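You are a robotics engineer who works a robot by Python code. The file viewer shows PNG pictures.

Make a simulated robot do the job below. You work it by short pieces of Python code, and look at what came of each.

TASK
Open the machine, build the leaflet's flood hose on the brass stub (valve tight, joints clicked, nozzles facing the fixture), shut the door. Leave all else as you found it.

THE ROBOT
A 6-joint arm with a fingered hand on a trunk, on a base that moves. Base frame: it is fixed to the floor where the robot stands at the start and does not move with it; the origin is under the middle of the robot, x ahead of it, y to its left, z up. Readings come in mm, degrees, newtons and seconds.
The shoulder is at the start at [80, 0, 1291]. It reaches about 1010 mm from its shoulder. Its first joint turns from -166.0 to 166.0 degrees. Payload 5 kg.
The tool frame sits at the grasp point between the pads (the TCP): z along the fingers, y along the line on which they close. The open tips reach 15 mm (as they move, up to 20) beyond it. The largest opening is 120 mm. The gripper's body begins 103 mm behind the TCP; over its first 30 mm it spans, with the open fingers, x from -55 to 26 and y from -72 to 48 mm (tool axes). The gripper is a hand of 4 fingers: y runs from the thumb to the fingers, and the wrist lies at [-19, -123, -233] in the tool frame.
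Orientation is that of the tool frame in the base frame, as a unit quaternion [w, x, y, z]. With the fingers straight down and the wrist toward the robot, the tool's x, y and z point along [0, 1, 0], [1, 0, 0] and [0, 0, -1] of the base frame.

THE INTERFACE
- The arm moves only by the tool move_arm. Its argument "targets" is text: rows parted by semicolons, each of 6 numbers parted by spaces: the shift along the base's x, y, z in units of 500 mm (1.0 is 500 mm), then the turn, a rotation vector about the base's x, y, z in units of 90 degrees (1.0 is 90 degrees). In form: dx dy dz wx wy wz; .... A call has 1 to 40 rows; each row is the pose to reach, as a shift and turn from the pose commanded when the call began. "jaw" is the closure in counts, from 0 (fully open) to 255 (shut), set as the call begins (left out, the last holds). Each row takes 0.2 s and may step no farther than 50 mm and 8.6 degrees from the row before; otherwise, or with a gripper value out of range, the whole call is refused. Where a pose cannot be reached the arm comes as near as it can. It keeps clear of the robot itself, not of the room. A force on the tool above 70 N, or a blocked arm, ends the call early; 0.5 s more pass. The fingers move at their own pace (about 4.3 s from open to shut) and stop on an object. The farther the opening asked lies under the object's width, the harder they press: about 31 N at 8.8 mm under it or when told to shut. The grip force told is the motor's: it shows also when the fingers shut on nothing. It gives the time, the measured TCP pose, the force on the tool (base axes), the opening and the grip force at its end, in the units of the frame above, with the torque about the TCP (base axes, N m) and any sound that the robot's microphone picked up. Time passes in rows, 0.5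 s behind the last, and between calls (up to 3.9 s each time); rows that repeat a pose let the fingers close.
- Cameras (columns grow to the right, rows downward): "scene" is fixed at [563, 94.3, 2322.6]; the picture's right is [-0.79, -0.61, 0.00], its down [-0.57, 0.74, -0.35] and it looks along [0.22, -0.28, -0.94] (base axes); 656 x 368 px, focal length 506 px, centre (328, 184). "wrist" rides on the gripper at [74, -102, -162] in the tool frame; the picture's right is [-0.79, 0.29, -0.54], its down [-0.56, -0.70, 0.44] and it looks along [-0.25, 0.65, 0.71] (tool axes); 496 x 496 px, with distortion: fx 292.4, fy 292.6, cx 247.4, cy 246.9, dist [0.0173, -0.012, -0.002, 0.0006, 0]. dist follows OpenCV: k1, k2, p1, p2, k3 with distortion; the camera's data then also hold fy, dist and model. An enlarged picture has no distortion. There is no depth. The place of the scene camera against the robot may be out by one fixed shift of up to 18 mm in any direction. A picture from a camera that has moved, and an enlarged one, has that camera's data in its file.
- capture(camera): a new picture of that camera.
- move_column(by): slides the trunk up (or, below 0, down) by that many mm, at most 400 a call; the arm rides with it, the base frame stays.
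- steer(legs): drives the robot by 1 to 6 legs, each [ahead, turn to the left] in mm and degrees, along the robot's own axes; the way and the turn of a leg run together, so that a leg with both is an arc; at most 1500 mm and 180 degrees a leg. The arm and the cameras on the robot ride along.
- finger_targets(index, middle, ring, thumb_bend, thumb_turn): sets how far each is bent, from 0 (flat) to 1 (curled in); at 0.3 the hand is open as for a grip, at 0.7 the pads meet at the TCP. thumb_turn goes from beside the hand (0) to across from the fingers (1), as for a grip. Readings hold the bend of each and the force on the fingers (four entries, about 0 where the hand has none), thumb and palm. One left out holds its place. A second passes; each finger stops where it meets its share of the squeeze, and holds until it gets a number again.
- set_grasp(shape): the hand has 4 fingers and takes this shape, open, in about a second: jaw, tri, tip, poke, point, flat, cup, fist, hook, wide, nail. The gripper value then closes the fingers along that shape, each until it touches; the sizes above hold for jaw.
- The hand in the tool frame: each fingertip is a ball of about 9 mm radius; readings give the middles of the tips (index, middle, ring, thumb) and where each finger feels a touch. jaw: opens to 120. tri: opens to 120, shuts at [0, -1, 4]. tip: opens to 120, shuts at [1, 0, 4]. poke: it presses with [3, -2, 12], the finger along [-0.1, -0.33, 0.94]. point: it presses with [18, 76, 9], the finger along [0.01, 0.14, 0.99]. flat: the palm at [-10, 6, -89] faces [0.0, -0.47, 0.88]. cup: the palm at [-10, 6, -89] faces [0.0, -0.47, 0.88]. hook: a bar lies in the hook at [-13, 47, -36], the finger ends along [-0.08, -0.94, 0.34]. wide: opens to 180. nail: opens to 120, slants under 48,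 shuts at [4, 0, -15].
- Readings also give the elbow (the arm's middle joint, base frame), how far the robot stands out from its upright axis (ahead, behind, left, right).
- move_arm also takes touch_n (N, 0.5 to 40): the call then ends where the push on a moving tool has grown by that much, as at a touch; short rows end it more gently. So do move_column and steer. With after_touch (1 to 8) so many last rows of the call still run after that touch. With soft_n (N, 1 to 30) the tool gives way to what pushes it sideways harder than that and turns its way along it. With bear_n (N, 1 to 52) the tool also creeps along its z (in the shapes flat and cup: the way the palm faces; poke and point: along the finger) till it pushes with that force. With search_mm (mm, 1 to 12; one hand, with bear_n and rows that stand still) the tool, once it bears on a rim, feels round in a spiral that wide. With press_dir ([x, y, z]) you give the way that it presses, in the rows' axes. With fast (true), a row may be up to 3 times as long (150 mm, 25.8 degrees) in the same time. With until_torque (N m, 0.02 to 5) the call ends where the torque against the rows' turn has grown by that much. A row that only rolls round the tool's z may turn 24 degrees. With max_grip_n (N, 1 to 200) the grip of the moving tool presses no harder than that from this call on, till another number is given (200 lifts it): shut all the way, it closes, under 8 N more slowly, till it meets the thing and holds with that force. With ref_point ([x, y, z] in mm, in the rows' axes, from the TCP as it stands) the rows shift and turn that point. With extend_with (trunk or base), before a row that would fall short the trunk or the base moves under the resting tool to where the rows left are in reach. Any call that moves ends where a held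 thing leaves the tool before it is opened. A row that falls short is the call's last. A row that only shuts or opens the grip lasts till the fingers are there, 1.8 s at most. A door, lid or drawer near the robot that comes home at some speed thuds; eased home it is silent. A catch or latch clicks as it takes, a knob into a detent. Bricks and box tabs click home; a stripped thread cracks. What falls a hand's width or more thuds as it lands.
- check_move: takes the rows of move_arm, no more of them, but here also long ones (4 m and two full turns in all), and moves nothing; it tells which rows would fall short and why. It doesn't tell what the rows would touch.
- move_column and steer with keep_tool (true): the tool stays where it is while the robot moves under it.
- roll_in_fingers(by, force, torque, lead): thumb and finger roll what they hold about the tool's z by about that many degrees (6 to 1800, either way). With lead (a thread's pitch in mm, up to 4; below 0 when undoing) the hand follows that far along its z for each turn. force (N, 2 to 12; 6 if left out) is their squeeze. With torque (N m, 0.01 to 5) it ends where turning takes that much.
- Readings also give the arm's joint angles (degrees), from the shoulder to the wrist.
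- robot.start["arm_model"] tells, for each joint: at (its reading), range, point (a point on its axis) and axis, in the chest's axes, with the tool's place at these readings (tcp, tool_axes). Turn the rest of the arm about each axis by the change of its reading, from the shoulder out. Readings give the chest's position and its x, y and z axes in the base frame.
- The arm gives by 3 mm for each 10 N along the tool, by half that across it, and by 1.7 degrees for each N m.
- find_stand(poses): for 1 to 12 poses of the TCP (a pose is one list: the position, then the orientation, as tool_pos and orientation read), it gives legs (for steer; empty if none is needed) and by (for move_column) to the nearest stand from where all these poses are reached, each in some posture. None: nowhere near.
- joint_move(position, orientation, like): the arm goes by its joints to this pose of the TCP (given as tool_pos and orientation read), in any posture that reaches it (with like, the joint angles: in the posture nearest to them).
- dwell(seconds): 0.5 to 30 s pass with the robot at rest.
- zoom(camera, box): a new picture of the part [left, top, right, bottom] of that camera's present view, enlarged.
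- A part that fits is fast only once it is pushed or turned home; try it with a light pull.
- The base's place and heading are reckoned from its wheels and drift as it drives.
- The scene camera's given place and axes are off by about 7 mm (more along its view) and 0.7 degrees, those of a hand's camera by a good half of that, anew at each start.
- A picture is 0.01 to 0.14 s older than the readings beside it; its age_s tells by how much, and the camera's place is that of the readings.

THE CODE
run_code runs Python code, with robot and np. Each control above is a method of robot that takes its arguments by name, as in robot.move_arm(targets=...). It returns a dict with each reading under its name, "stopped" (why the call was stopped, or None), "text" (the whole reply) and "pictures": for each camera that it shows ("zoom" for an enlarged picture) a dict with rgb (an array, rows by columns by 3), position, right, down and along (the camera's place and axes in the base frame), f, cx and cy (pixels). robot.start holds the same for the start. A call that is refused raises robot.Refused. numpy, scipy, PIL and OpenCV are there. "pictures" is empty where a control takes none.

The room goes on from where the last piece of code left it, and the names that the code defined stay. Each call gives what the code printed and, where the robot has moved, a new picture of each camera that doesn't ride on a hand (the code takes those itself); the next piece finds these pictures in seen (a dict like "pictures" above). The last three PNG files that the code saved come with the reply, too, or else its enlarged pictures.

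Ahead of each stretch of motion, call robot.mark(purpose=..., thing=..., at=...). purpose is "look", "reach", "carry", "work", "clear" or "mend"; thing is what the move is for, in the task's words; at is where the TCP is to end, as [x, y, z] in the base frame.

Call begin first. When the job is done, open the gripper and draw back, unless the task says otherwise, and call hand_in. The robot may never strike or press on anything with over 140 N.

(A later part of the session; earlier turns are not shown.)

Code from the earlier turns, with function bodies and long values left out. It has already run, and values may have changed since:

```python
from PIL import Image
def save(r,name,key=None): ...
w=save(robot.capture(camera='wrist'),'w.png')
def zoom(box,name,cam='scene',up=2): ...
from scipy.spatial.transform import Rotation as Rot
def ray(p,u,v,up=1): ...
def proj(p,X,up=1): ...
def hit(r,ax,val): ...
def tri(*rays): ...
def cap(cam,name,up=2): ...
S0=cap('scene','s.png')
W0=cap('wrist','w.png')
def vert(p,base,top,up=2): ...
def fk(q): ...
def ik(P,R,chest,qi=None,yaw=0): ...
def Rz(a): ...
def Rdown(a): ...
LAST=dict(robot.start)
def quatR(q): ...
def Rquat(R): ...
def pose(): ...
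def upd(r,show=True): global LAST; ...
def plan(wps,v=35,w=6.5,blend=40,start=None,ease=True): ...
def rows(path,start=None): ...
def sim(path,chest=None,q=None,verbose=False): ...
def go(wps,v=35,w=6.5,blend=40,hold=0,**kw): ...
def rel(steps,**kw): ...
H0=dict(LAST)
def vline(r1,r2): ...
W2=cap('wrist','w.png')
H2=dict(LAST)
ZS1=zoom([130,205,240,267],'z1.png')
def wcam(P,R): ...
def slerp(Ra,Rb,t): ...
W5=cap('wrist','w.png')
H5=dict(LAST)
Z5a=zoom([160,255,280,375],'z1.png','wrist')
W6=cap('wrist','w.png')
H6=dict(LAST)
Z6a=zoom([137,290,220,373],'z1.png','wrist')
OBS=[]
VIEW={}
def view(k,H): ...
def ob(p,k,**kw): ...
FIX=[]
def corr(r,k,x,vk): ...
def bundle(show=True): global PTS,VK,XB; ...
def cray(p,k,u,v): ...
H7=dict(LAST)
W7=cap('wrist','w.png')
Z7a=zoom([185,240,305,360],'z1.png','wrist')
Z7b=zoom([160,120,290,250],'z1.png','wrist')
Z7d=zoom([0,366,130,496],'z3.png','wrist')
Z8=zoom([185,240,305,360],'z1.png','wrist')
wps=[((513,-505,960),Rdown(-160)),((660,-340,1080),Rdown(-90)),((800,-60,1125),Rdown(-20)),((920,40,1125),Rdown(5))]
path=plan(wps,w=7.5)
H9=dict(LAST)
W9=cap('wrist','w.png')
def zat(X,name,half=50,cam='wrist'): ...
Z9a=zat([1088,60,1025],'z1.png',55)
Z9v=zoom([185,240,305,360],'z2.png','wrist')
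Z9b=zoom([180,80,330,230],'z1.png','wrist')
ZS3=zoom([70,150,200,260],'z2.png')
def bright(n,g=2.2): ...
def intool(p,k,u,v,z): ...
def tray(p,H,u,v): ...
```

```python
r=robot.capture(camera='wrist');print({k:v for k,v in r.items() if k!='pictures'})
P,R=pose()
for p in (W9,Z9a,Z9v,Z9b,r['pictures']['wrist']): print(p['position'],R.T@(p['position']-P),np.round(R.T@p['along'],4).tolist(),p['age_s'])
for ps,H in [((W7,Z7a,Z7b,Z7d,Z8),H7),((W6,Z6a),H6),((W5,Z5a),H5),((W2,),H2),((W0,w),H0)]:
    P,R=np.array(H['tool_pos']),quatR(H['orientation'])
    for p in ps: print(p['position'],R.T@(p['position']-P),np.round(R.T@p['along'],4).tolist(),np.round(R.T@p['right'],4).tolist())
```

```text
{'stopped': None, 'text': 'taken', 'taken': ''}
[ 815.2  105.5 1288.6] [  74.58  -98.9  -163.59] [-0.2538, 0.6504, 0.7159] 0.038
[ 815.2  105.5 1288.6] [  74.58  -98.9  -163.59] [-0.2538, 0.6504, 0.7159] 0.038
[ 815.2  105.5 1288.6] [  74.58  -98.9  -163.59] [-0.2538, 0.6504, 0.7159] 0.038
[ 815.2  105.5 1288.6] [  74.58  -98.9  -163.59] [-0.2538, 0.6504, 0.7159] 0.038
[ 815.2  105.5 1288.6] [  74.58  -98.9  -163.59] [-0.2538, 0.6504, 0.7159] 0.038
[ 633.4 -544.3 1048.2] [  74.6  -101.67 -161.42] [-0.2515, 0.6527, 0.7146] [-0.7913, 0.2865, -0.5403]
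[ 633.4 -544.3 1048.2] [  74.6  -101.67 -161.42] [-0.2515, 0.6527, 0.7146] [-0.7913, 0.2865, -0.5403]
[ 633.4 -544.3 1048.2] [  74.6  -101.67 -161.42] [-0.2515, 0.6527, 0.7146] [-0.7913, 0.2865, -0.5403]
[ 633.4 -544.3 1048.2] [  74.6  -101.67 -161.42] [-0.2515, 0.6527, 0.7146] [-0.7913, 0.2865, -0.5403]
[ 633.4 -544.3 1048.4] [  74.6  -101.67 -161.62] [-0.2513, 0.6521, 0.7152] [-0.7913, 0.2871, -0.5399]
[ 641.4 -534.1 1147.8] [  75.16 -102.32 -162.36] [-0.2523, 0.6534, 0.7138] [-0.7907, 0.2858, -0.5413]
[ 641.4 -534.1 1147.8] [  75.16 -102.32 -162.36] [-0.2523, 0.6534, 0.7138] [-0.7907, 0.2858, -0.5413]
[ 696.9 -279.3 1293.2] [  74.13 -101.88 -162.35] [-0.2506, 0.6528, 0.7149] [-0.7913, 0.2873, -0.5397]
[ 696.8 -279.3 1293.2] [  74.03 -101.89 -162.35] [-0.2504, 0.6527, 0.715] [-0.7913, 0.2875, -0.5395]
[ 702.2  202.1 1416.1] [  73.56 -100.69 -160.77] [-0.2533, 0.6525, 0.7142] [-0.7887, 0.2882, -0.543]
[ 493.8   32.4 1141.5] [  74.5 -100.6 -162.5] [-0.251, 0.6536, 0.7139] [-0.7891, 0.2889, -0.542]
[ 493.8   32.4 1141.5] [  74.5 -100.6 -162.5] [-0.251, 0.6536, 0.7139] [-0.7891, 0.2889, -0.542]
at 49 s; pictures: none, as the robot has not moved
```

```python
upd(robot.dwell(seconds=0.5))
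p=robot.capture(camera='wrist')['pictures']['wrist'];P,R=pose();print(p['position'],R.T@(p['position']-P))
ob(ZS3,'S',f1=(591,521),f2=(446,284),f3=(583,140),f4=(567,682),f5=(593,382),f6=(711,257),f7=(488,383))
ob(Z9b,9,f1=(345,368),f2=(639,249),f3=(857,447),f4=(50,323),f5=(568,385),f6=(779,574),f7=(523,266))
bundle()
print('fixture centre',hit(cray(ZS3,'S',596,281),2,PTS['f1'][2]))
```

```text
t: 49.4 | tool_pos: [920.6, 39.9, 1125.1] | orientation: [0.0, 0.677, 0.736, 0.002] | ft_force: [0.0, 0.4, 0.5] | mean force: [0.06, 0.02, 0.09] | ft_torque: [-0.01, -0.03, 0.0] | grip_width: 18.9 | gripper_force: 15.0 | bend: [0.64, 1.0, 1.0, 0.62, 1.0] | finger forces: [13.2, 0.0, 0.0, 0.1, 13.4, 0.0] | fingertips: [[1.5, 17.0, 5.2], [-11.0, -3.6, -70.1], [-32.5, -5.1, -77.8], [1.2, -20.6, 2.4]] | touch: [[1.7, 11.4, 6.2], -, -, [0.5, -13.9, 4.3]] | joint angles: [-1.6, 18.8, 0.0, 110.0, 2.2, -91.6, -2.4] | elbow: [509.3, 4.4, 1174.1] | robot x, y, heading: [260.8, 0.6, -0.2] | chest position: [262.0, -2.9, 1547.3]
[ 815.   105.2 1288.5] [  74.32  -99.31 -163.49]
 res TL S 1.07
 res b2 S 0.96
 res TC S 1.15
 res t1 7 0.9
 fix 6 0.28
 fix S 1.0
 fix 7 0.67
scene [-7.24 -2.91  3.66  0.14 -0.07  0.41] [3.64 3.57 2.94 0.15 0.16 0.14]
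wrist [-3.66  2.61  3.85 -0.31  0.28  0.03] [0.86 1.12 1.12 0.18 0.15 0.18]
BL [ 756.14 -617.3   858.11] [1.18 3.13 5.19]
BLi [ 747.68 -622.94  861.16] [1.16 3.1  5.04]
BR [ 337.37 -626.15  858.33] [1.45 0.92 1.93]
BRi [ 345.47 -629.71  863.64] [1.45 0.91 1.9 ]
TC [ 763.9  -430.05  892.95] [14.03 29.78 80.15]
TL [ 758.87 -768.52 1117.9 ] [1.56 2.57 3.  ]
YL [ 667.14 -514.44  909.66] [0.89 2.16 4.2 ]
YR [ 613.02 -530.52  907.47] [0.86 0.69 1.71]
b1 [ 988.8   267.76 1420.11] [2.24 1.12 1.2 ]
b2 [ 989.02  267.71 1614.3 ] [1.69 1.09 1.47]
f1 [1201.59  136.27 1042.06] [2.9  1.25 2.65]
f2 [1311.54  102.86 1055.92] [3.38 1.51 2.79]
f3 [1313.59   26.35 1055.96] [3.29 1.65 2.82]
f4 [1171.71  188.66 1021.78] [2.86 1.31 2.77]
f5 [1234.99   95.97 1056.49] [2.96 1.32 2.59]
f6 [1236.1    30.04 1056.26] [2.87 1.44 2.62]
f7 [1269.49  121.63 1052.79] [3.18 1.4  2.69]
h1 [1091.08   61.    988.49] [2.65 1.09 3.43]
h2 [1098.71   74.43  988.53] [2.7  1.07 3.4 ]
h4 [1099.89   47.73  987.94] [2.64 1.14 3.37]
h5 [1115.17   47.81  988.16] [2.68 1.17 3.3 ]
hose [ 537.05 -574.4   944.82] [1.17 0.73 1.49]
lev [ 511.52 -528.81  885.9 ] [1.05 0.62 1.6 ]
stub [1107.77   61.03  997.88] [2.62 1.11 3.19]
t1 [ 461.13 -580.75  869.8 ] [1.22 0.7  1.72]
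t2 [ 388.85 -571.38  869.68] [1.29 0.76 1.74]
valve [ 513.59 -508.77  902.25] [0.99 0.61 1.46]
fixture centre [1272.91   65.08 1042.06]
at 49 s; pictures: scene
```

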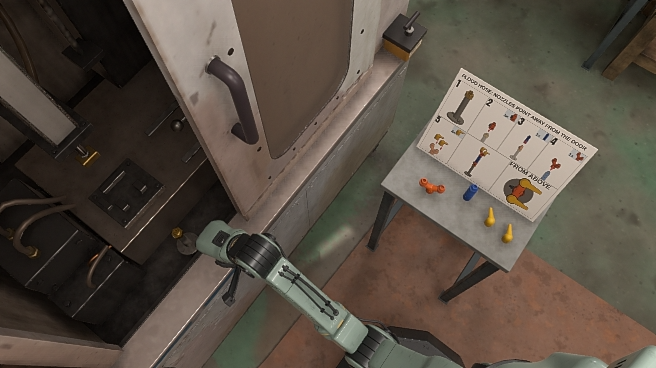

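```python
robot.mark(purpose='carry',thing='valve',at=[1107,61,1031])
wps=[((1095,61,1095),Rdown(22)),((1108,61,1047),Rdown(25))]
sim(plan(wps,v=28,blend=30))
go(wps,v=28,blend=30)
H10=dict(LAST);view(10,H10)
Z10=zoom([160,250,290,380],'z1.png','wrist'); Z10s=zoom([130,205,240,267],'z2.png'); bright('z1.png',1.5);bright('z2.png',1.5)
P,R=pose();print(R.T@(Z10['position']-P))
```

```text
n 11 maxerr 0.0 qmin [ -1.  20.   0.  48.   2. -92. -29.] qmax [  0.  46.   0. 109.  17. -62.  -3.]
t: 51.9 | tool_pos: [1108.8, 62.4, 1047.3] | orientation: [0.001, 0.536, 0.844, -0.001] | ft_force: [0.3, 0.2, 0.0] | ft_torque: [0.02, 0.0, 0.0] | grip_width: 18.9 | gripper_force: 14.9 | bend: [0.64, 1.0, 1.0, 0.62, 1.0] | finger forces: [13.3, 0.0, 0.1, 0.0, 13.4, 0.0] | fingertips: [[1.5, 17.0, 5.2], [-11.0, -3.6, -70.1], [-32.5, -5.1, -77.8], [1.2, -20.6, 2.4]] | touch: [[2.2, 11.5, 5.3], -, -, [1.2, -14.3, 4.0]] | joint angles: [0.3, 46.3, 0.0, 47.7, 17.1, -61.0, -29.6] | elbow: [661.7, -5.5, 1291.6] | joints allow a turn about the tool's z of: [80.0, -20.0] | robot x, y, heading: [260.8, 0.6, -0.2] | chest position: [262.2, -2.9, 1547.3]
[  71.63 -100.37 -161.44]
at 52 s; pictures: scene, z1.png, z2.png
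```

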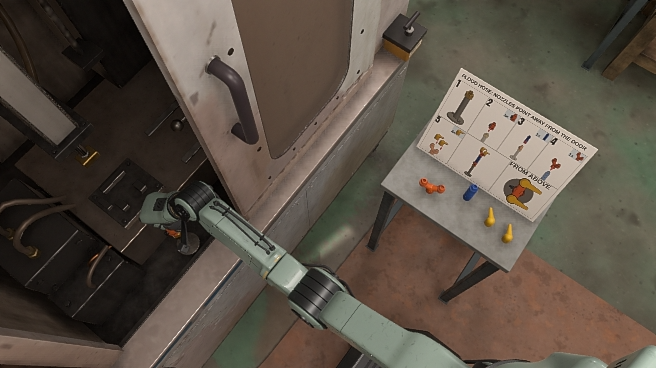

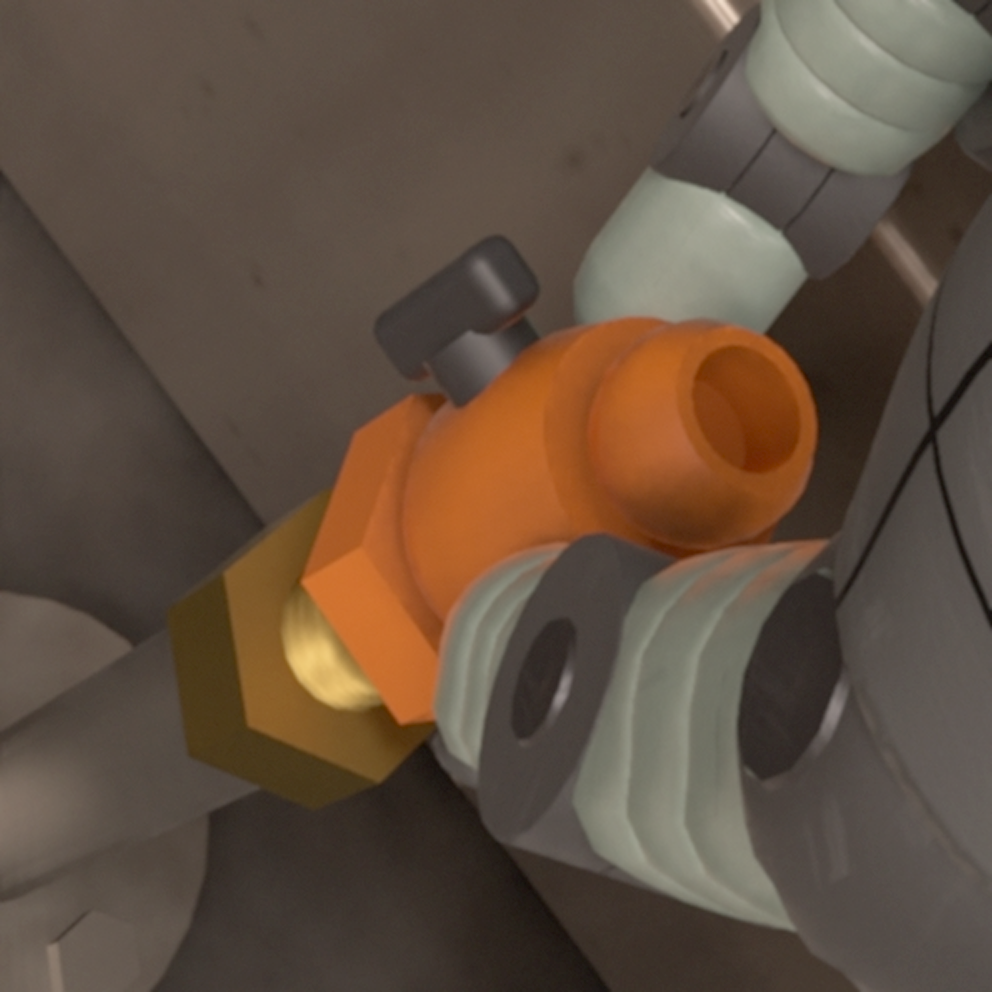

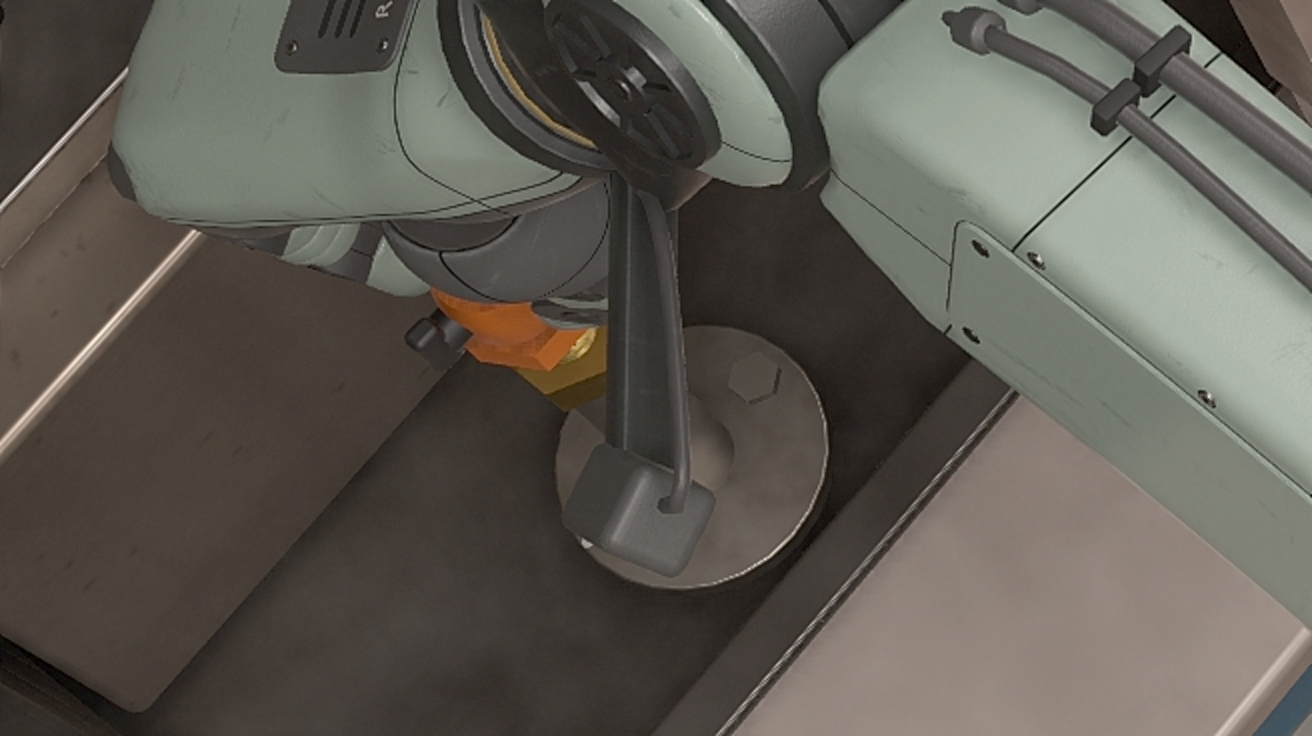

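```python
def camR(p): return np.array([p['right'],p['down'],p['along']]).T
PIC={2:W2,5:W5,6:W6,7:W7,9:W9,10:Z10}
MR=Rot.from_matrix([VIEW[k][1].T@camR(PIC[k]) for k in PIC]).mean().as_matrix(); MP=np.array([74,-102,-162.])
print(MR.T.round(4).tolist())
for k in PIC: print(k,Rot.from_matrix(camR(PIC[k])@MR.T@VIEW[k][1].T).as_rotvec(degrees=True), PIC[k]['position']-camR(PIC[k])@MR.T@MP-VIEW[k][0])
ob(Z10,10,h1=(249,728),h2=(222,571),h4=(380,783),vB=(400,725),vL=(503,276));ob(Z10s,'S',vB=(553,370),vL=(421,335))
OBS_A=list(OBS);FIX_A=list(FIX)
def remount(r,k):
    if k=='S': return r
    P,R=VIEW[k];return P+R@MP,R@MR@camR(PIC[k]).T@r[1]
def tray(p,u,v):
    o,d=ray(p,u,v,2);return MP+XB[6:9],Rot.from_rotvec(XB[9:12],degrees=True).apply(MR@camR(p).T@d)
bundle(False);print('A',XB[:12],np.abs(XB[12:12+6*len(VK)].reshape(-1,6)).max(0),[ (n,PTS[n]) for n in ('stub','h1','vB','vL','valve')])
OBS=[(n,remount(r,k),k,s) for n,r,k,s in OBS_A];FIX=[(t,kv,remount(r,k),k,s) for t,kv,r,k,s in FIX_A]
bundle(False);print('B',XB[:12],np.abs(XB[12:12+6*len(VK)].reshape(-1,6)).max(0),[ (n,PTS[n]) for n in ('stub','h1','vB','vL','valve')])
zt=(VIEW[7][1].T@(PTS['valve']-VIEW[7][0]))[2];print('zt',zt)
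top=hit(tray(Z10,746,409),2,zt);hb=[hit(tray(Z10,*q),2,zt+49) for q in[(355,433),(302,582),(400,725)]]
print('valve top',top,'bottom',hb[0]+hb[2]-hb[1],np.linalg.norm(hb[0]-hb[2]))
for z in (54,57,60,63):
    hs=[hit(tray(Z10,*q),2,z) for q in[(222,571),(249,728),(380,783)]];print(z,hs[0]+hs[2]-hs[1],np.linalg.norm(hs[0]-hs[2]))
print(np.linalg.norm(PTS['h2']-PTS['h4']))
```

```text
[[-0.7901, 0.2876, -0.5413], [-0.5586, -0.7014, 0.4428], [-0.2523, 0.6522, 0.7148]]
2 [-0.05 -0.12  0.  ] [1.07 1.39 0.71]
5 [-0.02 -0.14  0.01] [ 0.55 -0.18  0.24]
6 [-0.08  0.09 -0.05] [ 0.48 -1.09  0.5 ]
7 [-0.11  0.02 -0.04] [-0.11 -0.92 -0.61]
9 [-0.06  0.11 -0.08] [2.63 0.53 1.46]
10 [-0.13  0.05  0.11] [ 2.41 -1.59 -0.6 ]
A [-20.89  -4.05   3.84   0.24  -0.64  -0.01  -4.32   8.82   4.39   0.6    0.44   0.6 ] [0.72 0.29 0.21 0.11 0.16 0.04] [('stub', array([1113.23,   58.  ,  989.57])), ('h1', array([1098.49,   57.84,  977.85])), ('vB', array([1058.3 ,   66.12, 1087.37])), ('vL', array([1105.07,   80.53, 1053.37])), ('valve', array([ 509.8 , -508.27,  898.15]))]
B [-17.87  -8.19   4.79   0.4   -0.44   0.22  -4.09   8.55   4.09   0.57   0.52   0.42] [0.54 0.25 0.28 0.09 0.16 0.05] [('stub', array([1111.54,   59.82,  988.45])), ('h1', array([1096.79,   59.67,  976.69])), ('vB', array([1057.71,   67.28, 1084.22])), ('vL', array([1103.19,   82.34, 1053.16])), ('valve', array([ 510.11, -508.1 ,  898.78]))]
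zt -12.0801397503025
valve top [ -1.17   1.79 -12.08] bottom [ 0.41 -0.23 36.92] 27.927535974836907
54 [ 1.89 -3.09 54.  ] 26.317875214101978
57 [ 0.93 -1.81 57.  ] 26.690449902071617
60 [-0.03 -0.53 60.  ] 27.063024590041262
63 [-1.    0.75 63.  ] 27.435599278010894
27.70386423965448
at 52 s; pictures: none, as the robot has not moved
```

```python
OBS=[o for o in OBS_A if o[0]!='vB'];ob(Z10,10,vA=(302,582),vC=(355,433));ob(Z10s,'S',vA=(553,370),vC=(478,361));OBS_A=list(OBS);FIX=list(FIX_A)
def rep(t):
    print(t,XB[:12],np.abs(XB[12:12+6*len(VK)].reshape(-1,6)).max(0),[ (n,PTS[n]) for n in ('stub','h1','vA','vC','vL','valve')])
    zt=(VIEW[7][1].T@(PTS['valve']-VIEW[7][0]))[2];print('zt',zt)
    top=hit(tray(Z10,746,409),2,zt);hb=[hit(tray(Z10,*q),2,zt+49) for q in[(355,433),(302,582),(400,725)]]
    print('valve top',top,'bottom',hb[0]+hb[2]-hb[1],np.linalg.norm(hb[0]-hb[2]))
    P,R=VIEW[10];print('vA,vC by hand',P+R@hb[1],P+R@hb[0],'by scene',hit(cray(Z10s,'S',553,370),2,P[2]-zt-49),hit(cray(Z10s,'S',478,361),2,P[2]-zt-49))
    for z in (57,60,63,66):
        hs=[hit(tray(Z10,*q),2,z) for q in[(222,571),(249,728),(380,783)]];print(z,hs[0]+hs[2]-hs[1],np.linalg.norm(hs[0]-hs[2]),P+R@hs[1],hit(cray(ZS1,'S',611,370),2,P[2]-z))
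    print(np.linalg.norm(PTS['h2']-PTS['h4']))
bundle(False);rep('A')
OBS=[(n,remount(r,k),k,s) for n,r,k,s in OBS_A];FIX=[(t,kv,remount(r,k),k,s) for t,kv,r,k,s in FIX_A]
bundle(False);rep('B')
```

```text
A [-10.54  -1.     3.91   0.07  -0.26   0.24  -3.02   2.87   4.38  -0.41   0.25   0.26] [0.28 0.26 0.26 0.06 0.08 0.05] [('stub', array([1110.52,   59.53,  996.11])), ('h1', array([1094.09,   59.33,  986.28])), ('vA', array([1093.81,   68.89, 1013.09])), ('vC', array([1109.67,   76.91, 1009.93])), ('vL', array([1108.21,   80.97, 1046.73])), ('valve', array([ 513.28, -509.  ,  901.81]))]
zt -15.11038937135724
valve top [  0.17  -2.16 -15.11] bottom [ 1.37 -3.11 33.89] 27.778238607251165
vA,vC by hand [1092.02   70.33 1013.38] [1105.92   78.16 1013.36] by scene [1093.37   68.32 1013.41] [1108.23   77.18 1013.41]
57 [ 0.75 -2.94 57.  ] 26.8674049808577 [1090.48   60.79  990.29] [1092.35   59.72  990.3 ]
60 [-0.23 -1.6  60.  ] 27.24296847568705 [1091.9    60.46  987.29] [1093.56   59.64  987.3 ]
63 [-1.21 -0.25 63.  ] 27.618531970516404 [1093.32   60.12  984.3 ] [1094.77   59.57  984.3 ]
66 [-2.19  1.09 66.  ] 27.994095465345755 [1094.75   59.78  981.3 ] [1095.98   59.49  981.3 ]
27.041513261616746
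B [-7.24 -4.94  4.85  0.22 -0.04  0.47 -2.85  2.4   4.04 -0.47  0.35  0.06] [0.22 0.12 0.11 0.04 0.06 0.05] [('stub', array([1108.82,   61.38,  995.1 ])), ('h1', array([1092.35,   61.16,  985.23])), ('vA', array([1092.34,   70.69, 1011.67])), ('vC', array([1107.65,   78.86, 1009.74])), ('vL', array([1106.27,   82.81, 1046.6 ])), ('valve', array([ 513.7 , -508.8 ,  902.53]))]
zt -15.833127640752577
valve top [  1.09  -2.51 -15.83] bottom [ 2.32 -3.34 33.17] 27.73243752408722
vA,vC by hand [1091.42   71.02 1014.1 ] [1105.26   78.89 1014.09] by scene [1091.04   70.14 1014.13] [1105.83   79.05 1014.13]
57 [ 1.49 -2.81 57.  ] 26.902769085805605 [1090.27   61.46  990.29] [1090.26   61.6   990.3 ]
60 [ 0.51 -1.45 60.  ] 27.278224681612063 [1091.69   61.13  987.29] [1091.46   61.53  987.3 ]
63 [-0.46 -0.1  63.  ] 27.653680277418506 [1093.12   60.81  984.29] [1092.66   61.47  984.3 ]
66 [-1.43  1.25 66.  ] 28.02913587322495 [1094.54   60.48  981.3 ] [1093.86   61.41  981.3 ]
27.150705006763058
at 52 s; pictures: none, as the robot has not moved
```

```python
def ob(p,k,**kw):
    if k!='S': PIC[k]=p
    for n,uv in kw.items(): OBS.append((n,remount(ray(p,*uv,2),k),k,max(0.8/p['f'],0.0003)))
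P,R=pose()
ax=R@np.array([1.0,-0.65,49]);ax/=np.linalg.norm(ax);rv=np.degrees(np.cross(ax,[0,0,-1]));print(rv)
sh=R@np.array([0.2,-1.0,33.2])-Rot.from_rotvec(rv,degrees=True).apply(R@np.array([2.3,-3.3,33.2]));print(sh)
robot.mark(purpose='carry',thing='valve',at=[1111,62,1027])
rel([(sh[0]*f,sh[1]*f,-z,*(rv*f)) for f,z in [(.5,4),(1,8),(1,12),(1,14),(1,15.5),(1,17),(1,18),(1,19),(1,20),(1,21),(1,22),(1,23),(1,24),(1,25),(1,26)]],touch_n=2.5)
H11=dict(LAST)
Z11=zoom([160,250,290,380],'z1.png','wrist'); Z11s=zoom([130,205,240,267],'z2.png'); bright('z1.png',1.5);bright('z2.png',1.5)
```

```text
[-0.58 -1.15 -0.  ]
[ 2.31 -0.59  0.08]
t: 54.7 | tool_pos: [1110.5, 61.8, 1025.3] | orientation: [0.009, 0.536, 0.844, 0.002] | ft_force: [-1.7, 1.0, 0.2] | ft_torque: [0.0, 0.01, 0.0] | grip_width: 20.6 | gripper_force: 14.6 | bend: [0.64, 1.0, 1.0, 0.61, 1.0] | finger forces: [13.9, 0.0, 0.1, 0.1, 14.6, 0.0] | fingertips: [[2.0, 16.6, 4.7], [-11.0, -3.6, -70.1], [-32.5, -5.1, -77.8], [0.3, -22.5, 2.7]] | touch: [[0.9, 10.9, 5.1], -, -, [0.5, -15.0, 4.0]] | joint angles: [0.2, 45.9, 0.0, 44.4, 17.9, -56.3, -31.2] | elbow: [660.3, -6.7, 1288.8] | joints allow a turn about the tool's z of: [70.0, -20.0] | robot x, y, heading: [260.8, 0.6, -0.2] | chest position: [261.8, -2.8, 1547.3] | stopped in row 11: the force on the tool changed by as much as was asked; the commanded pose now lies on the row's line, as far along as the tool got
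at 55 s; pictures: scene, z1.png, z2.png
```

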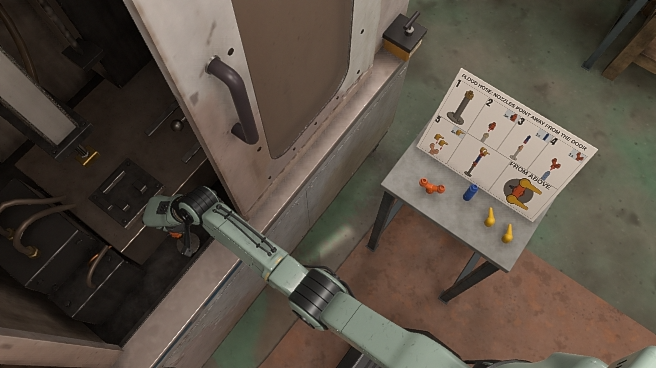

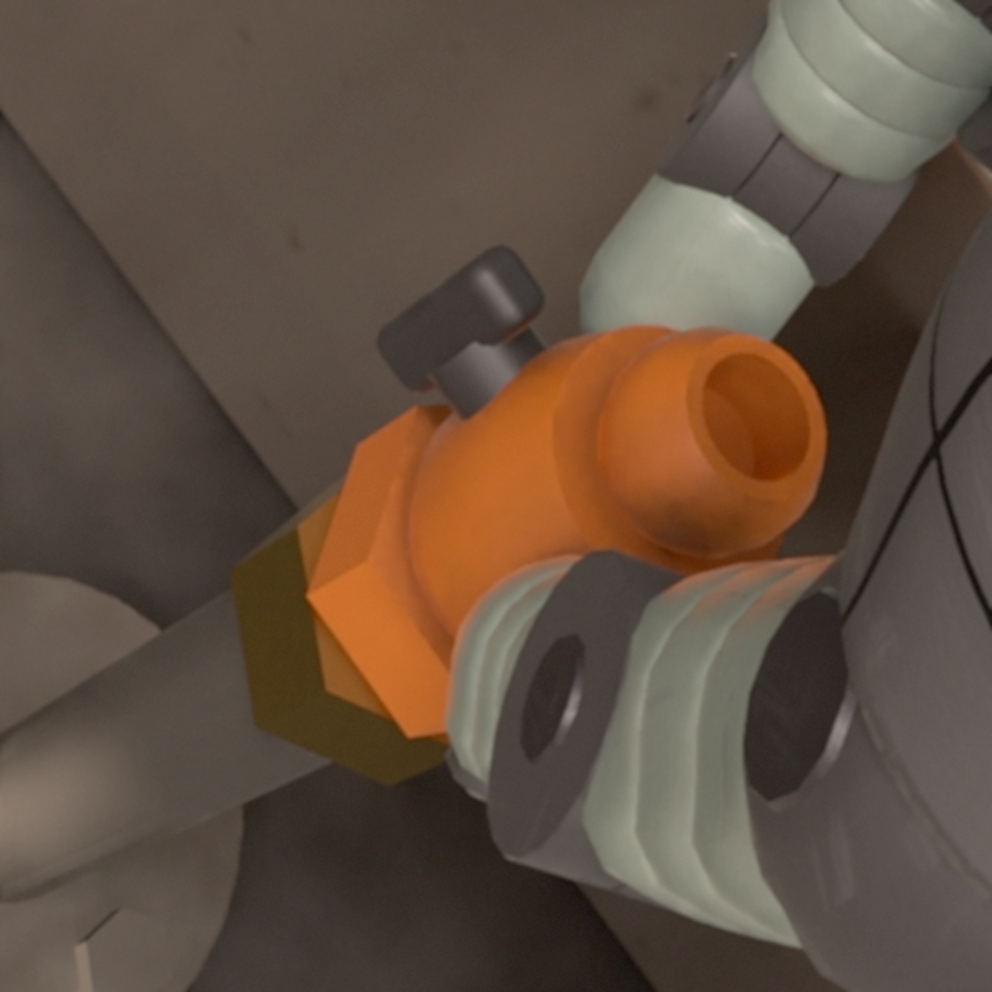

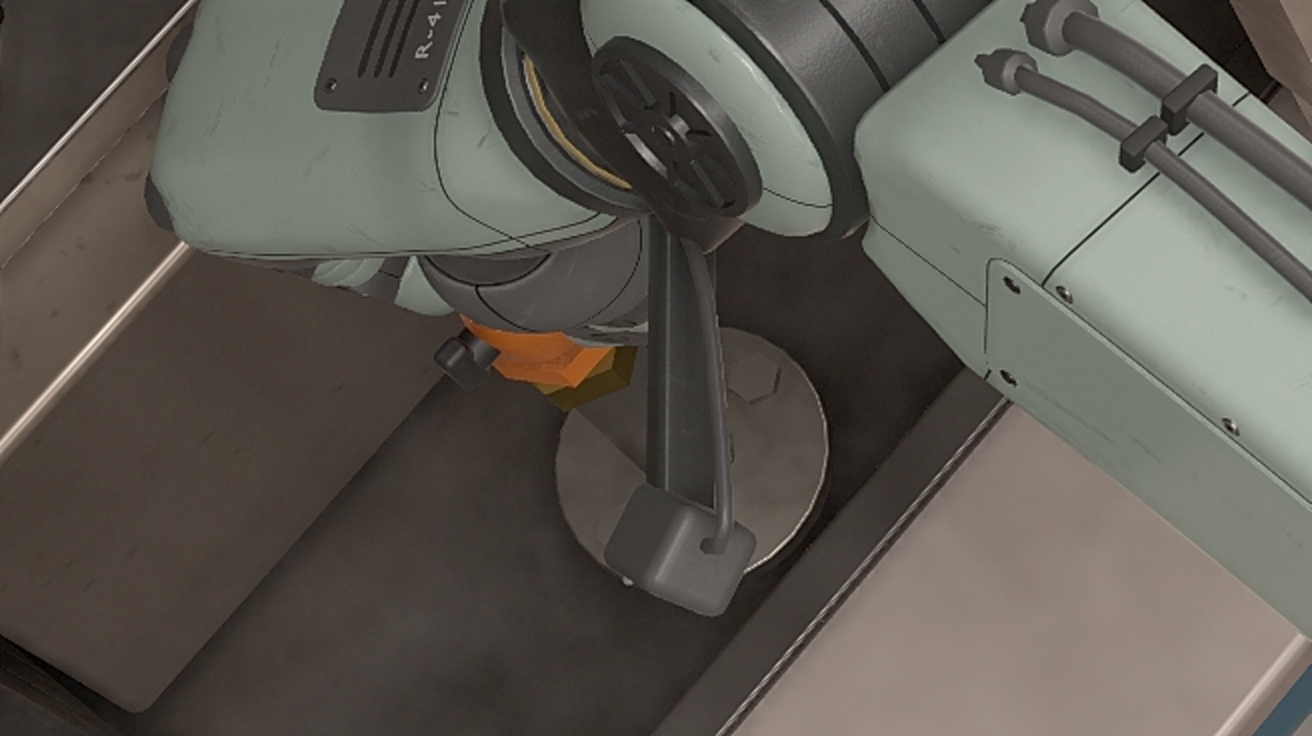

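```python
P,R=pose()
top=hit(tray(Z11,756,417),2,-15.8);hb=[hit(tray(Z11,*q),2,33.2) for q in[(358,444),(307,596),(410,739)]];bot=hb[0]+hb[2]-hb[1]
print(top,bot,P+R@top,P+R@bot)
rp=R@(top*0.68+bot*0.32)
robot.mark(purpose='work',thing='valve',at=[1109,61,1023])
rel([(0,0,0,0,0,0)]*2+[(0,0,0,0,0,-a) for a in (3,9,16,23,30,37,44,51,57,60)],bear_n=4,until_torque=0.3,ref_point=[float(x) for x in rp])
H12=dict(LAST);view(12,H12)
Z12=zoom([160,250,290,380],'z1.png','wrist'); Z12s=zoom([130,205,240,267],'z2.png'); bright('z1.png',1.5);bright('z2.png',1.5)
```

```text
[ -0.01  -2.62 -15.8 ] [ 1.14 -3.92 33.2 ] [1107.86   60.78 1041.06] [1107.04   60.96  992.04]
t: 57.4 | tool_pos: [1109.3, 58.5, 1024.3] | orientation: [0.009, 0.886, 0.463, -0.001] | ft_force: [-1.7, 1.9, 4.3] | ft_torque: [0.0, 0.06, 0.04] | grip_width: 20.0 | gripper_force: 15.3 | bend: [0.65, 1.0, 1.0, 0.61, 1.0] | finger forces: [13.8, 0.0, 0.1, 0.1, 15.9, 0.1] | fingertips: [[2.0, 16.6, 4.7], [-11.0, -3.6, -70.1], [-32.5, -5.1, -77.8], [-1.2, -22.4, 3.4]] | touch: [[1.6, 9.9, 4.8], -, -, [-0.5, -15.0, 3.7]] | joint angles: [-10.5, 47.7, 0.0, 40.8, -29.5, -63.4, 52.4] | elbow: [661.6, 54.9, 1299.4] | joints allow a turn about the tool's z of: [10.0, -70.0] | robot x, y, heading: [260.8, 0.6, -0.2] | chest position: [261.6, -1.3, 1547.8]
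at 57 s; pictures: scene, z1.png, z2.png
```

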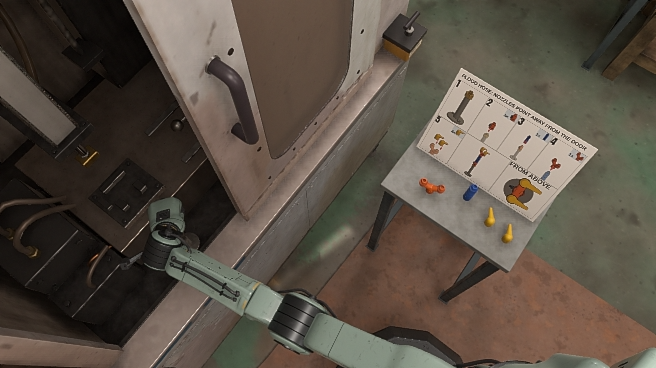

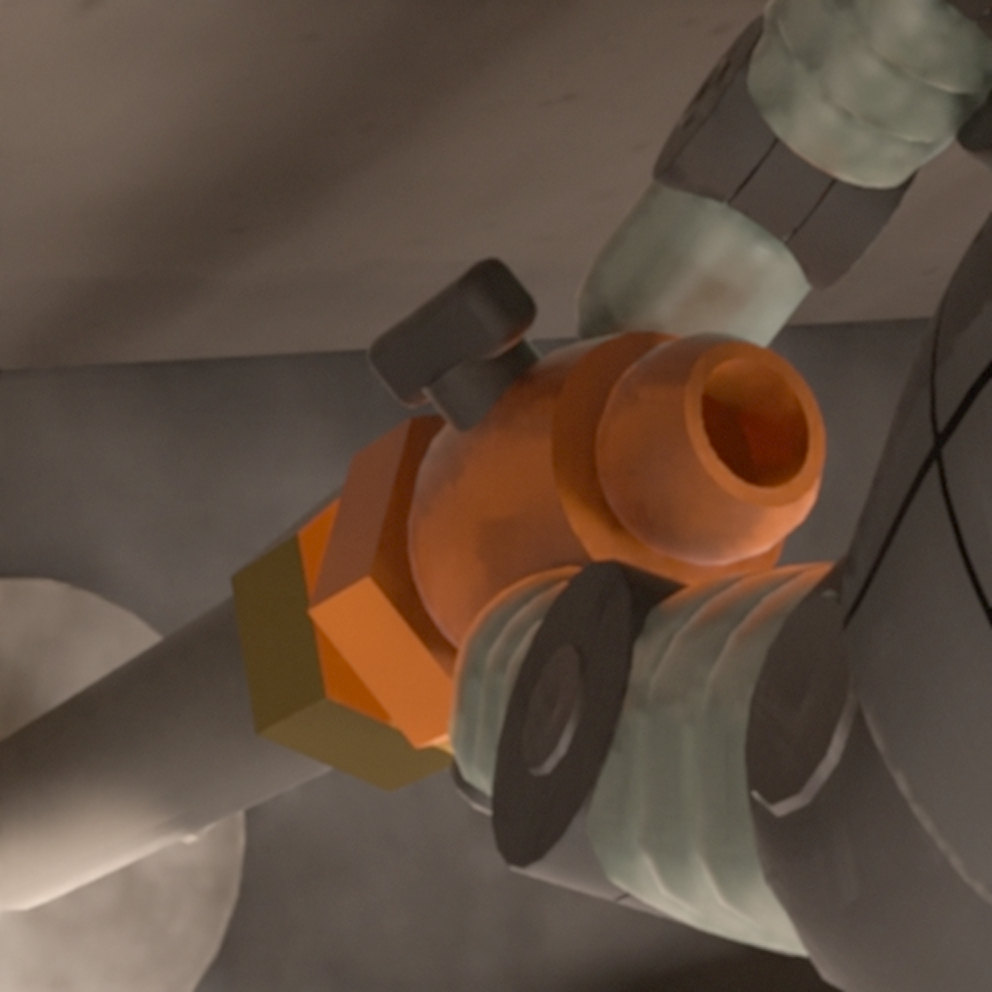

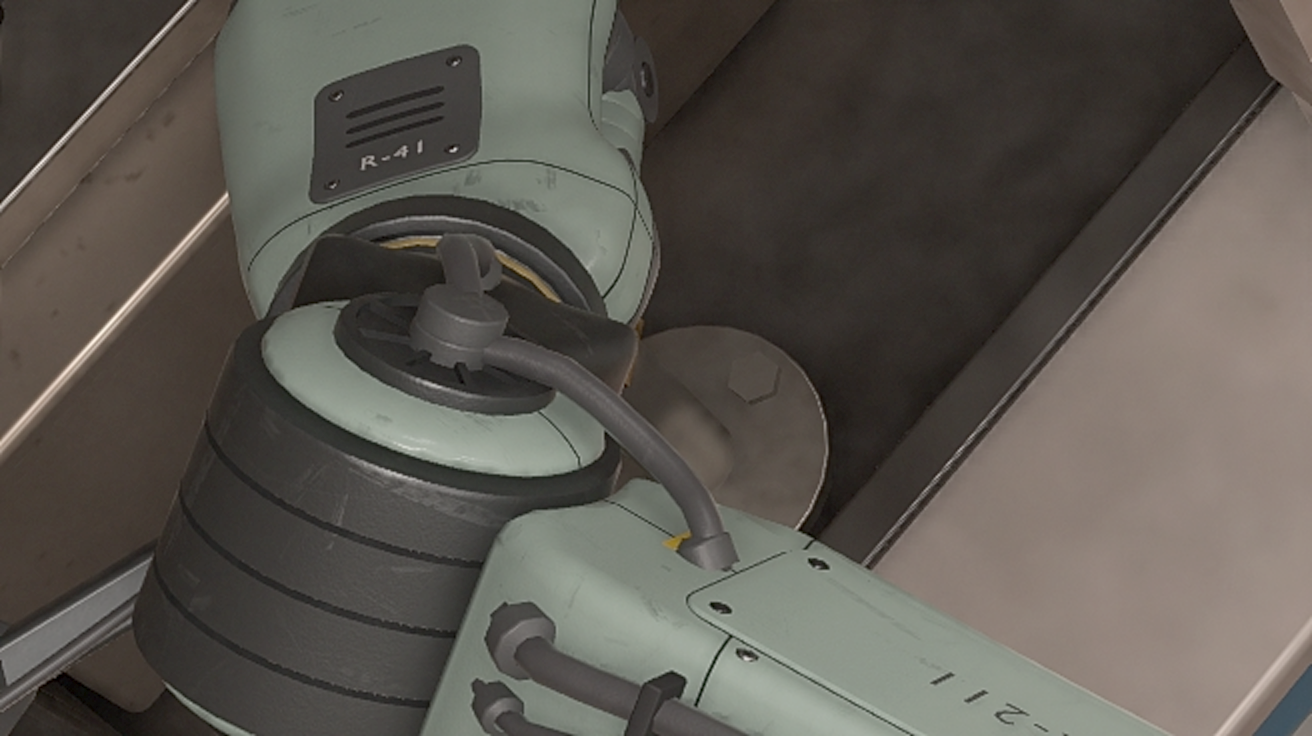

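```python
view(11,H11);ob(Z11,11,h1=(327,690),h2=(297,528));ob(Z12,12,h2=(327,697),h3=(297,535));ob(ZS1,'S',h3=(497,356));ob(Z9a,9,h3=(356,471))
bundle(False)
HC=(PTS['h2']+PTS['h3']+PTS['h4']+PTS['h5'])/4;print(HC,PTS['stub'],XB[:12])
P,R=pose();zt=-15.8
top=hit(tray(Z12,755,423),2,zt);hb=[hit(tray(Z12,*q),2,zt+49) for q in[(354,456),(308,610),(416,749)]];bot=hb[0]+hb[2]-hb[1]
print(top,bot,P+R@top,P+R@bot)
AXY=(HC[:2]+(P+R@bot)[:2])/2;print(AXY)
robot.mark(purpose='work',thing='valve',at=[1109,61,1040])
rel([(0,0,1)],jaw=178)
T=np.r_[AXY,1040]-Rdown(0)@np.array([0.8,-1.5,0])
P,R=pose()
go([((P[0],P[1],1040),Rdown(-28)),(T,Rdown(0))],v=10,blend=8)
H13=dict(LAST);view(13,H13)
Z13=zoom([160,250,290,380],'z1.png','wrist');bright('z1.png',1.5)
```

```text
[1107.07   61.63  986.98] [1108.19   61.49  996.17] [-6.79 -4.82  4.84  0.21 -0.02  0.5  -2.44  2.27  3.99 -0.51  0.32  0.08]
[  0.15  -3.12 -15.8 ] [ 0.97 -4.59 33.2 ] [1106.72   60.67 1040.05] [1106.3    61.36  991.03]
[1106.69   61.49]
t: 59.5 | tool_pos: [1111.3, 58.2, 1023.6] | orientation: [0.009, 0.887, 0.462, -0.005] | ft_force: [0.4, 0.2, 0.8] | ft_torque: [0.0, -0.01, 0.0] | grip_width: 36.0 | gripper_force: 0.1 | bend: [0.57, 0.93, 0.95, 0.57, 1.0] | finger forces: [0.0, 0.0, 0.0, 0.1, 0.0, 0.2] | fingertips: [[-0.2, 26.8, 4.5], [-11.3, -4.9, -56.2], [-33.0, -8.2, -66.4], [-0.3, -29.6, 3.6]] | joint angles: [-10.5, 48.0, 0.0, 40.1, -29.7, -63.6, 52.5] | elbow: [663.9, 55.9, 1302.8] | joints allow a turn about the tool's z of: [10.0, -70.0] | robot x, y, heading: [260.8, 0.6, -0.2] | chest position: [262.3, 0.1, 1549.4]
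t: 61.4 | tool_pos: [1106.9, 60.4, 1038.0] | orientation: [-0.001, 0.706, 0.708, -0.001] | ft_force: [1.2, -0.4, -0.3] | ft_torque: [-0.05, -0.02, 0.03] | grip_width: 36.0 | gripper_force: 0.1 | bend: [0.57, 0.93, 0.95, 0.58, 1.0] | finger forces: [0.0, 0.0, 0.0, 0.1, 0.0, 0.1] | fingertips: [[-0.2, 26.8, 4.5], [-11.3, -4.9, -56.2], [-33.0, -8.2, -66.4], [-0.3, -29.6, 3.6]] | joint angles: [-4.0, 42.0, 0.0, 54.7, -2.6, -59.8, 4.3] | elbow: [640.9, 17.0, 1267.9] | joints allow a turn about the tool's z of: [50.0, -40.0] | robot x, y, heading: [260.8, 0.6, -0.2] | chest position: [262.5, -0.1, 1549.4]
at 61 s; pictures: scene, z1.png
```

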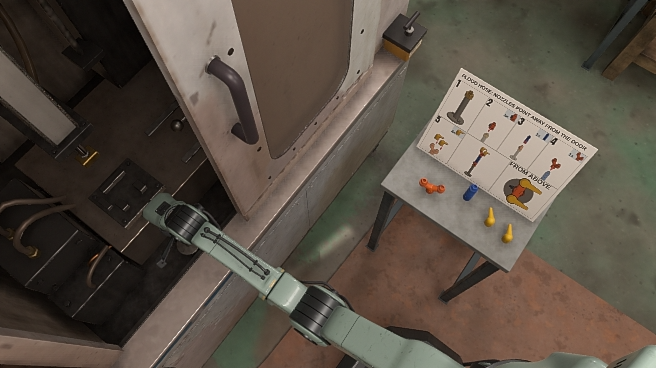

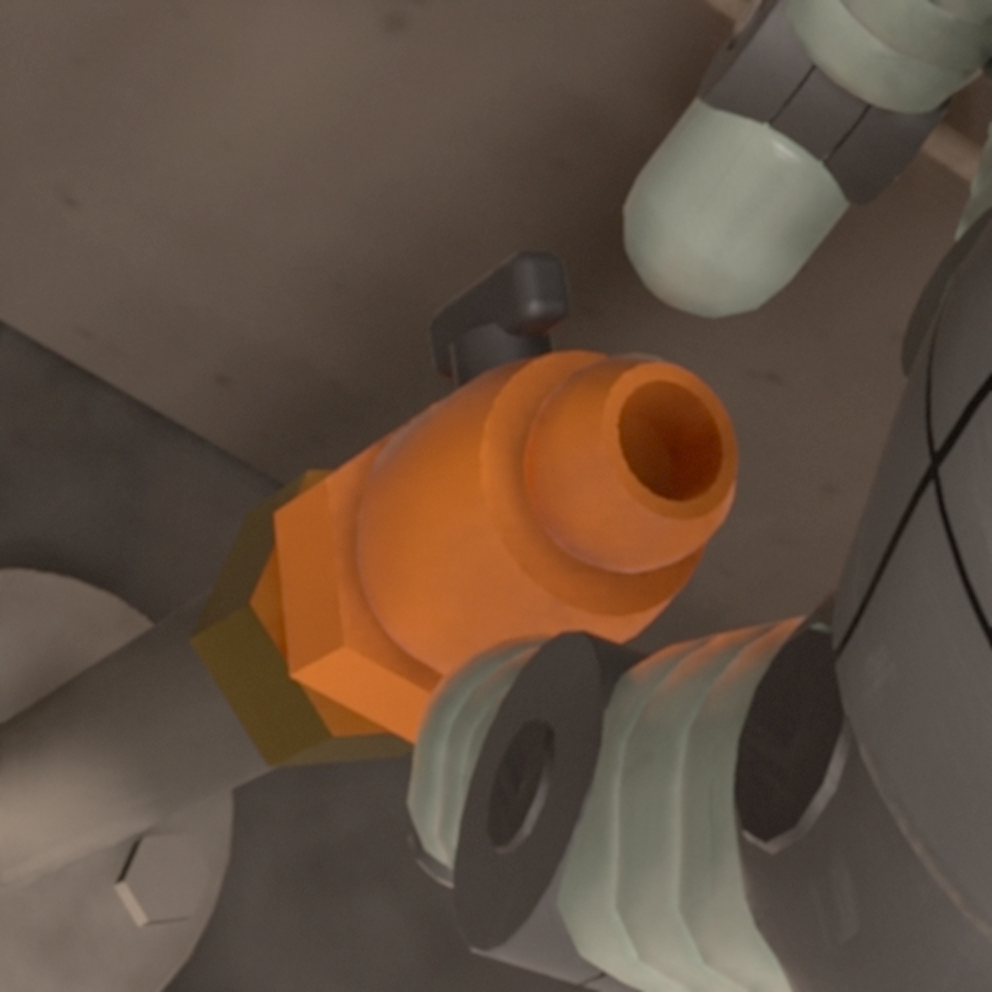

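```python
P,R=pose()
ob(Z13,13,h2=(249,602),h1=(331,736))
for z in (-3,-2,-1): print(hit(tray(Z13,670,440),2,z))
print(R.T@(np.r_[AXY,1040]-P))
robot.mark(purpose='work',thing='valve',at=[1107,60,1036])
upd(robot.roll_in_fingers(by=120,force=6,lead=1.4,torque=0.1))
Z14=zoom([160,250,290,380],'z1.png','wrist');bright('z1.png',1.5)
```

```text
[ 1.08 -0.66 -3.  ]
[ 0.62 -0.02 -2.  ]
[ 0.17  0.62 -1.  ]
[ 1.09 -0.22 -2.  ]
t: 73.7 | tool_pos: [1107.0, 60.5, 1040.1] | orientation: [0.0, 0.708, 0.707, 0.0] | ft_force: [0.0, 0.1, 0.3] | mean force: [0.89, 0.21, 0.05] | ft_torque: [0.01, -0.03, -0.02] | grip_width: 18.4 | gripper_force: 0.1 | bend: [0.63, 0.95, 0.98, 0.65, 1.0] | finger forces: [0.0, 0.0, 0.0, 0.0, 0.1, 0.0] | fingertips: [[6.2, 18.7, 5.4], [-11.1, -3.0, -59.6], [-32.6, -7.2, -70.3], [-4.8, -18.7, 4.1]] | joint angles: [-4.0, 41.9, 0.0, 54.9, -2.6, -59.9, 4.4] | elbow: [642.5, 19.6, 1269.5] | robot x, y, heading: [260.8, 0.6, -0.2] | chest position: [262.3, 0.1, 1549.4] | fingers rolled: 121.0 | strokes: 4
at 74 s; pictures: scene, z1.png
```

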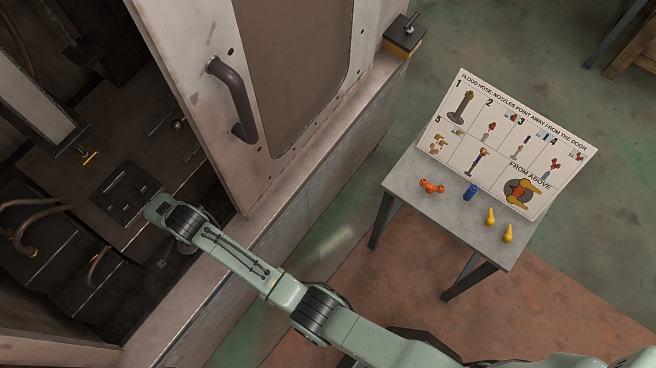

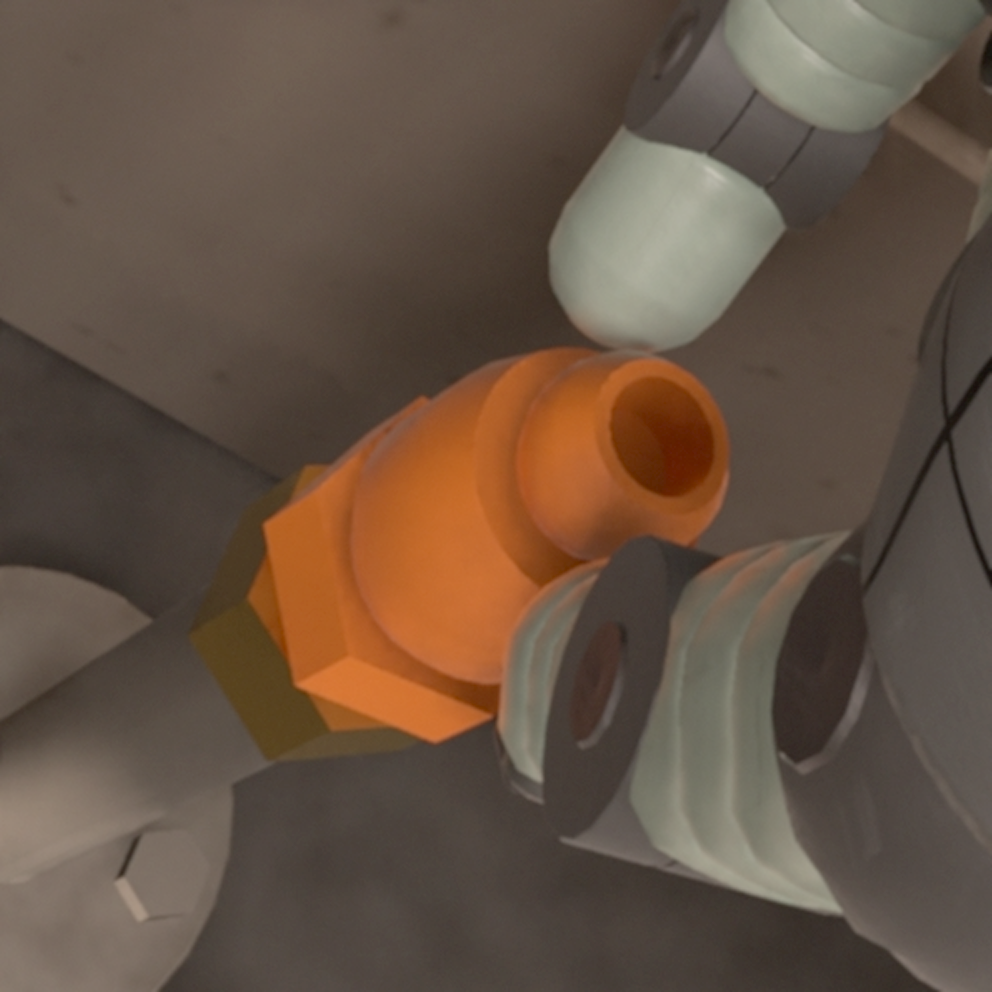

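```python
robot.mark(purpose='work',thing='valve',at=[1107,60,1036])
upd(robot.roll_in_fingers(by=720,force=7,lead=1.4,torque=0.1))
Z15=zoom([160,250,290,380],'z1.png','wrist');bright('z1.png',1.5);H15=dict(LAST)
```

```text
t: 113.6 | tool_pos: [1106.2, 59.6, 1039.4] | orientation: [0.0, 0.706, 0.708, 0.001] | ft_force: [0.3, -0.4, -0.2] | mean force: [0.54, -0.08, 0.2] | ft_torque: [0.01, 0.0, 0.0] | grip_width: 19.8 | gripper_force: 0.1 | bend: [0.63, 0.96, 0.97, 0.65, 1.0] | finger forces: [0.1, 0.1, 0.1, 0.0, 0.0, 0.0] | fingertips: [[7.4, 19.5, 5.4], [-10.4, -4.0, -59.6], [-32.6, -7.2, -70.3], [-5.6, -17.5, 2.9]] | joint angles: [-4.0, 41.7, 0.0, 55.1, -2.5, -59.8, 4.3] | elbow: [644.3, 20.0, 1264.6] | robot x, y, heading: [260.8, 0.6, -0.2] | chest position: [262.1, 0.1, 1549.4] | fingers rolled: 721.0 | strokes: 19
at 114 s; pictures: scene, z1.png
```

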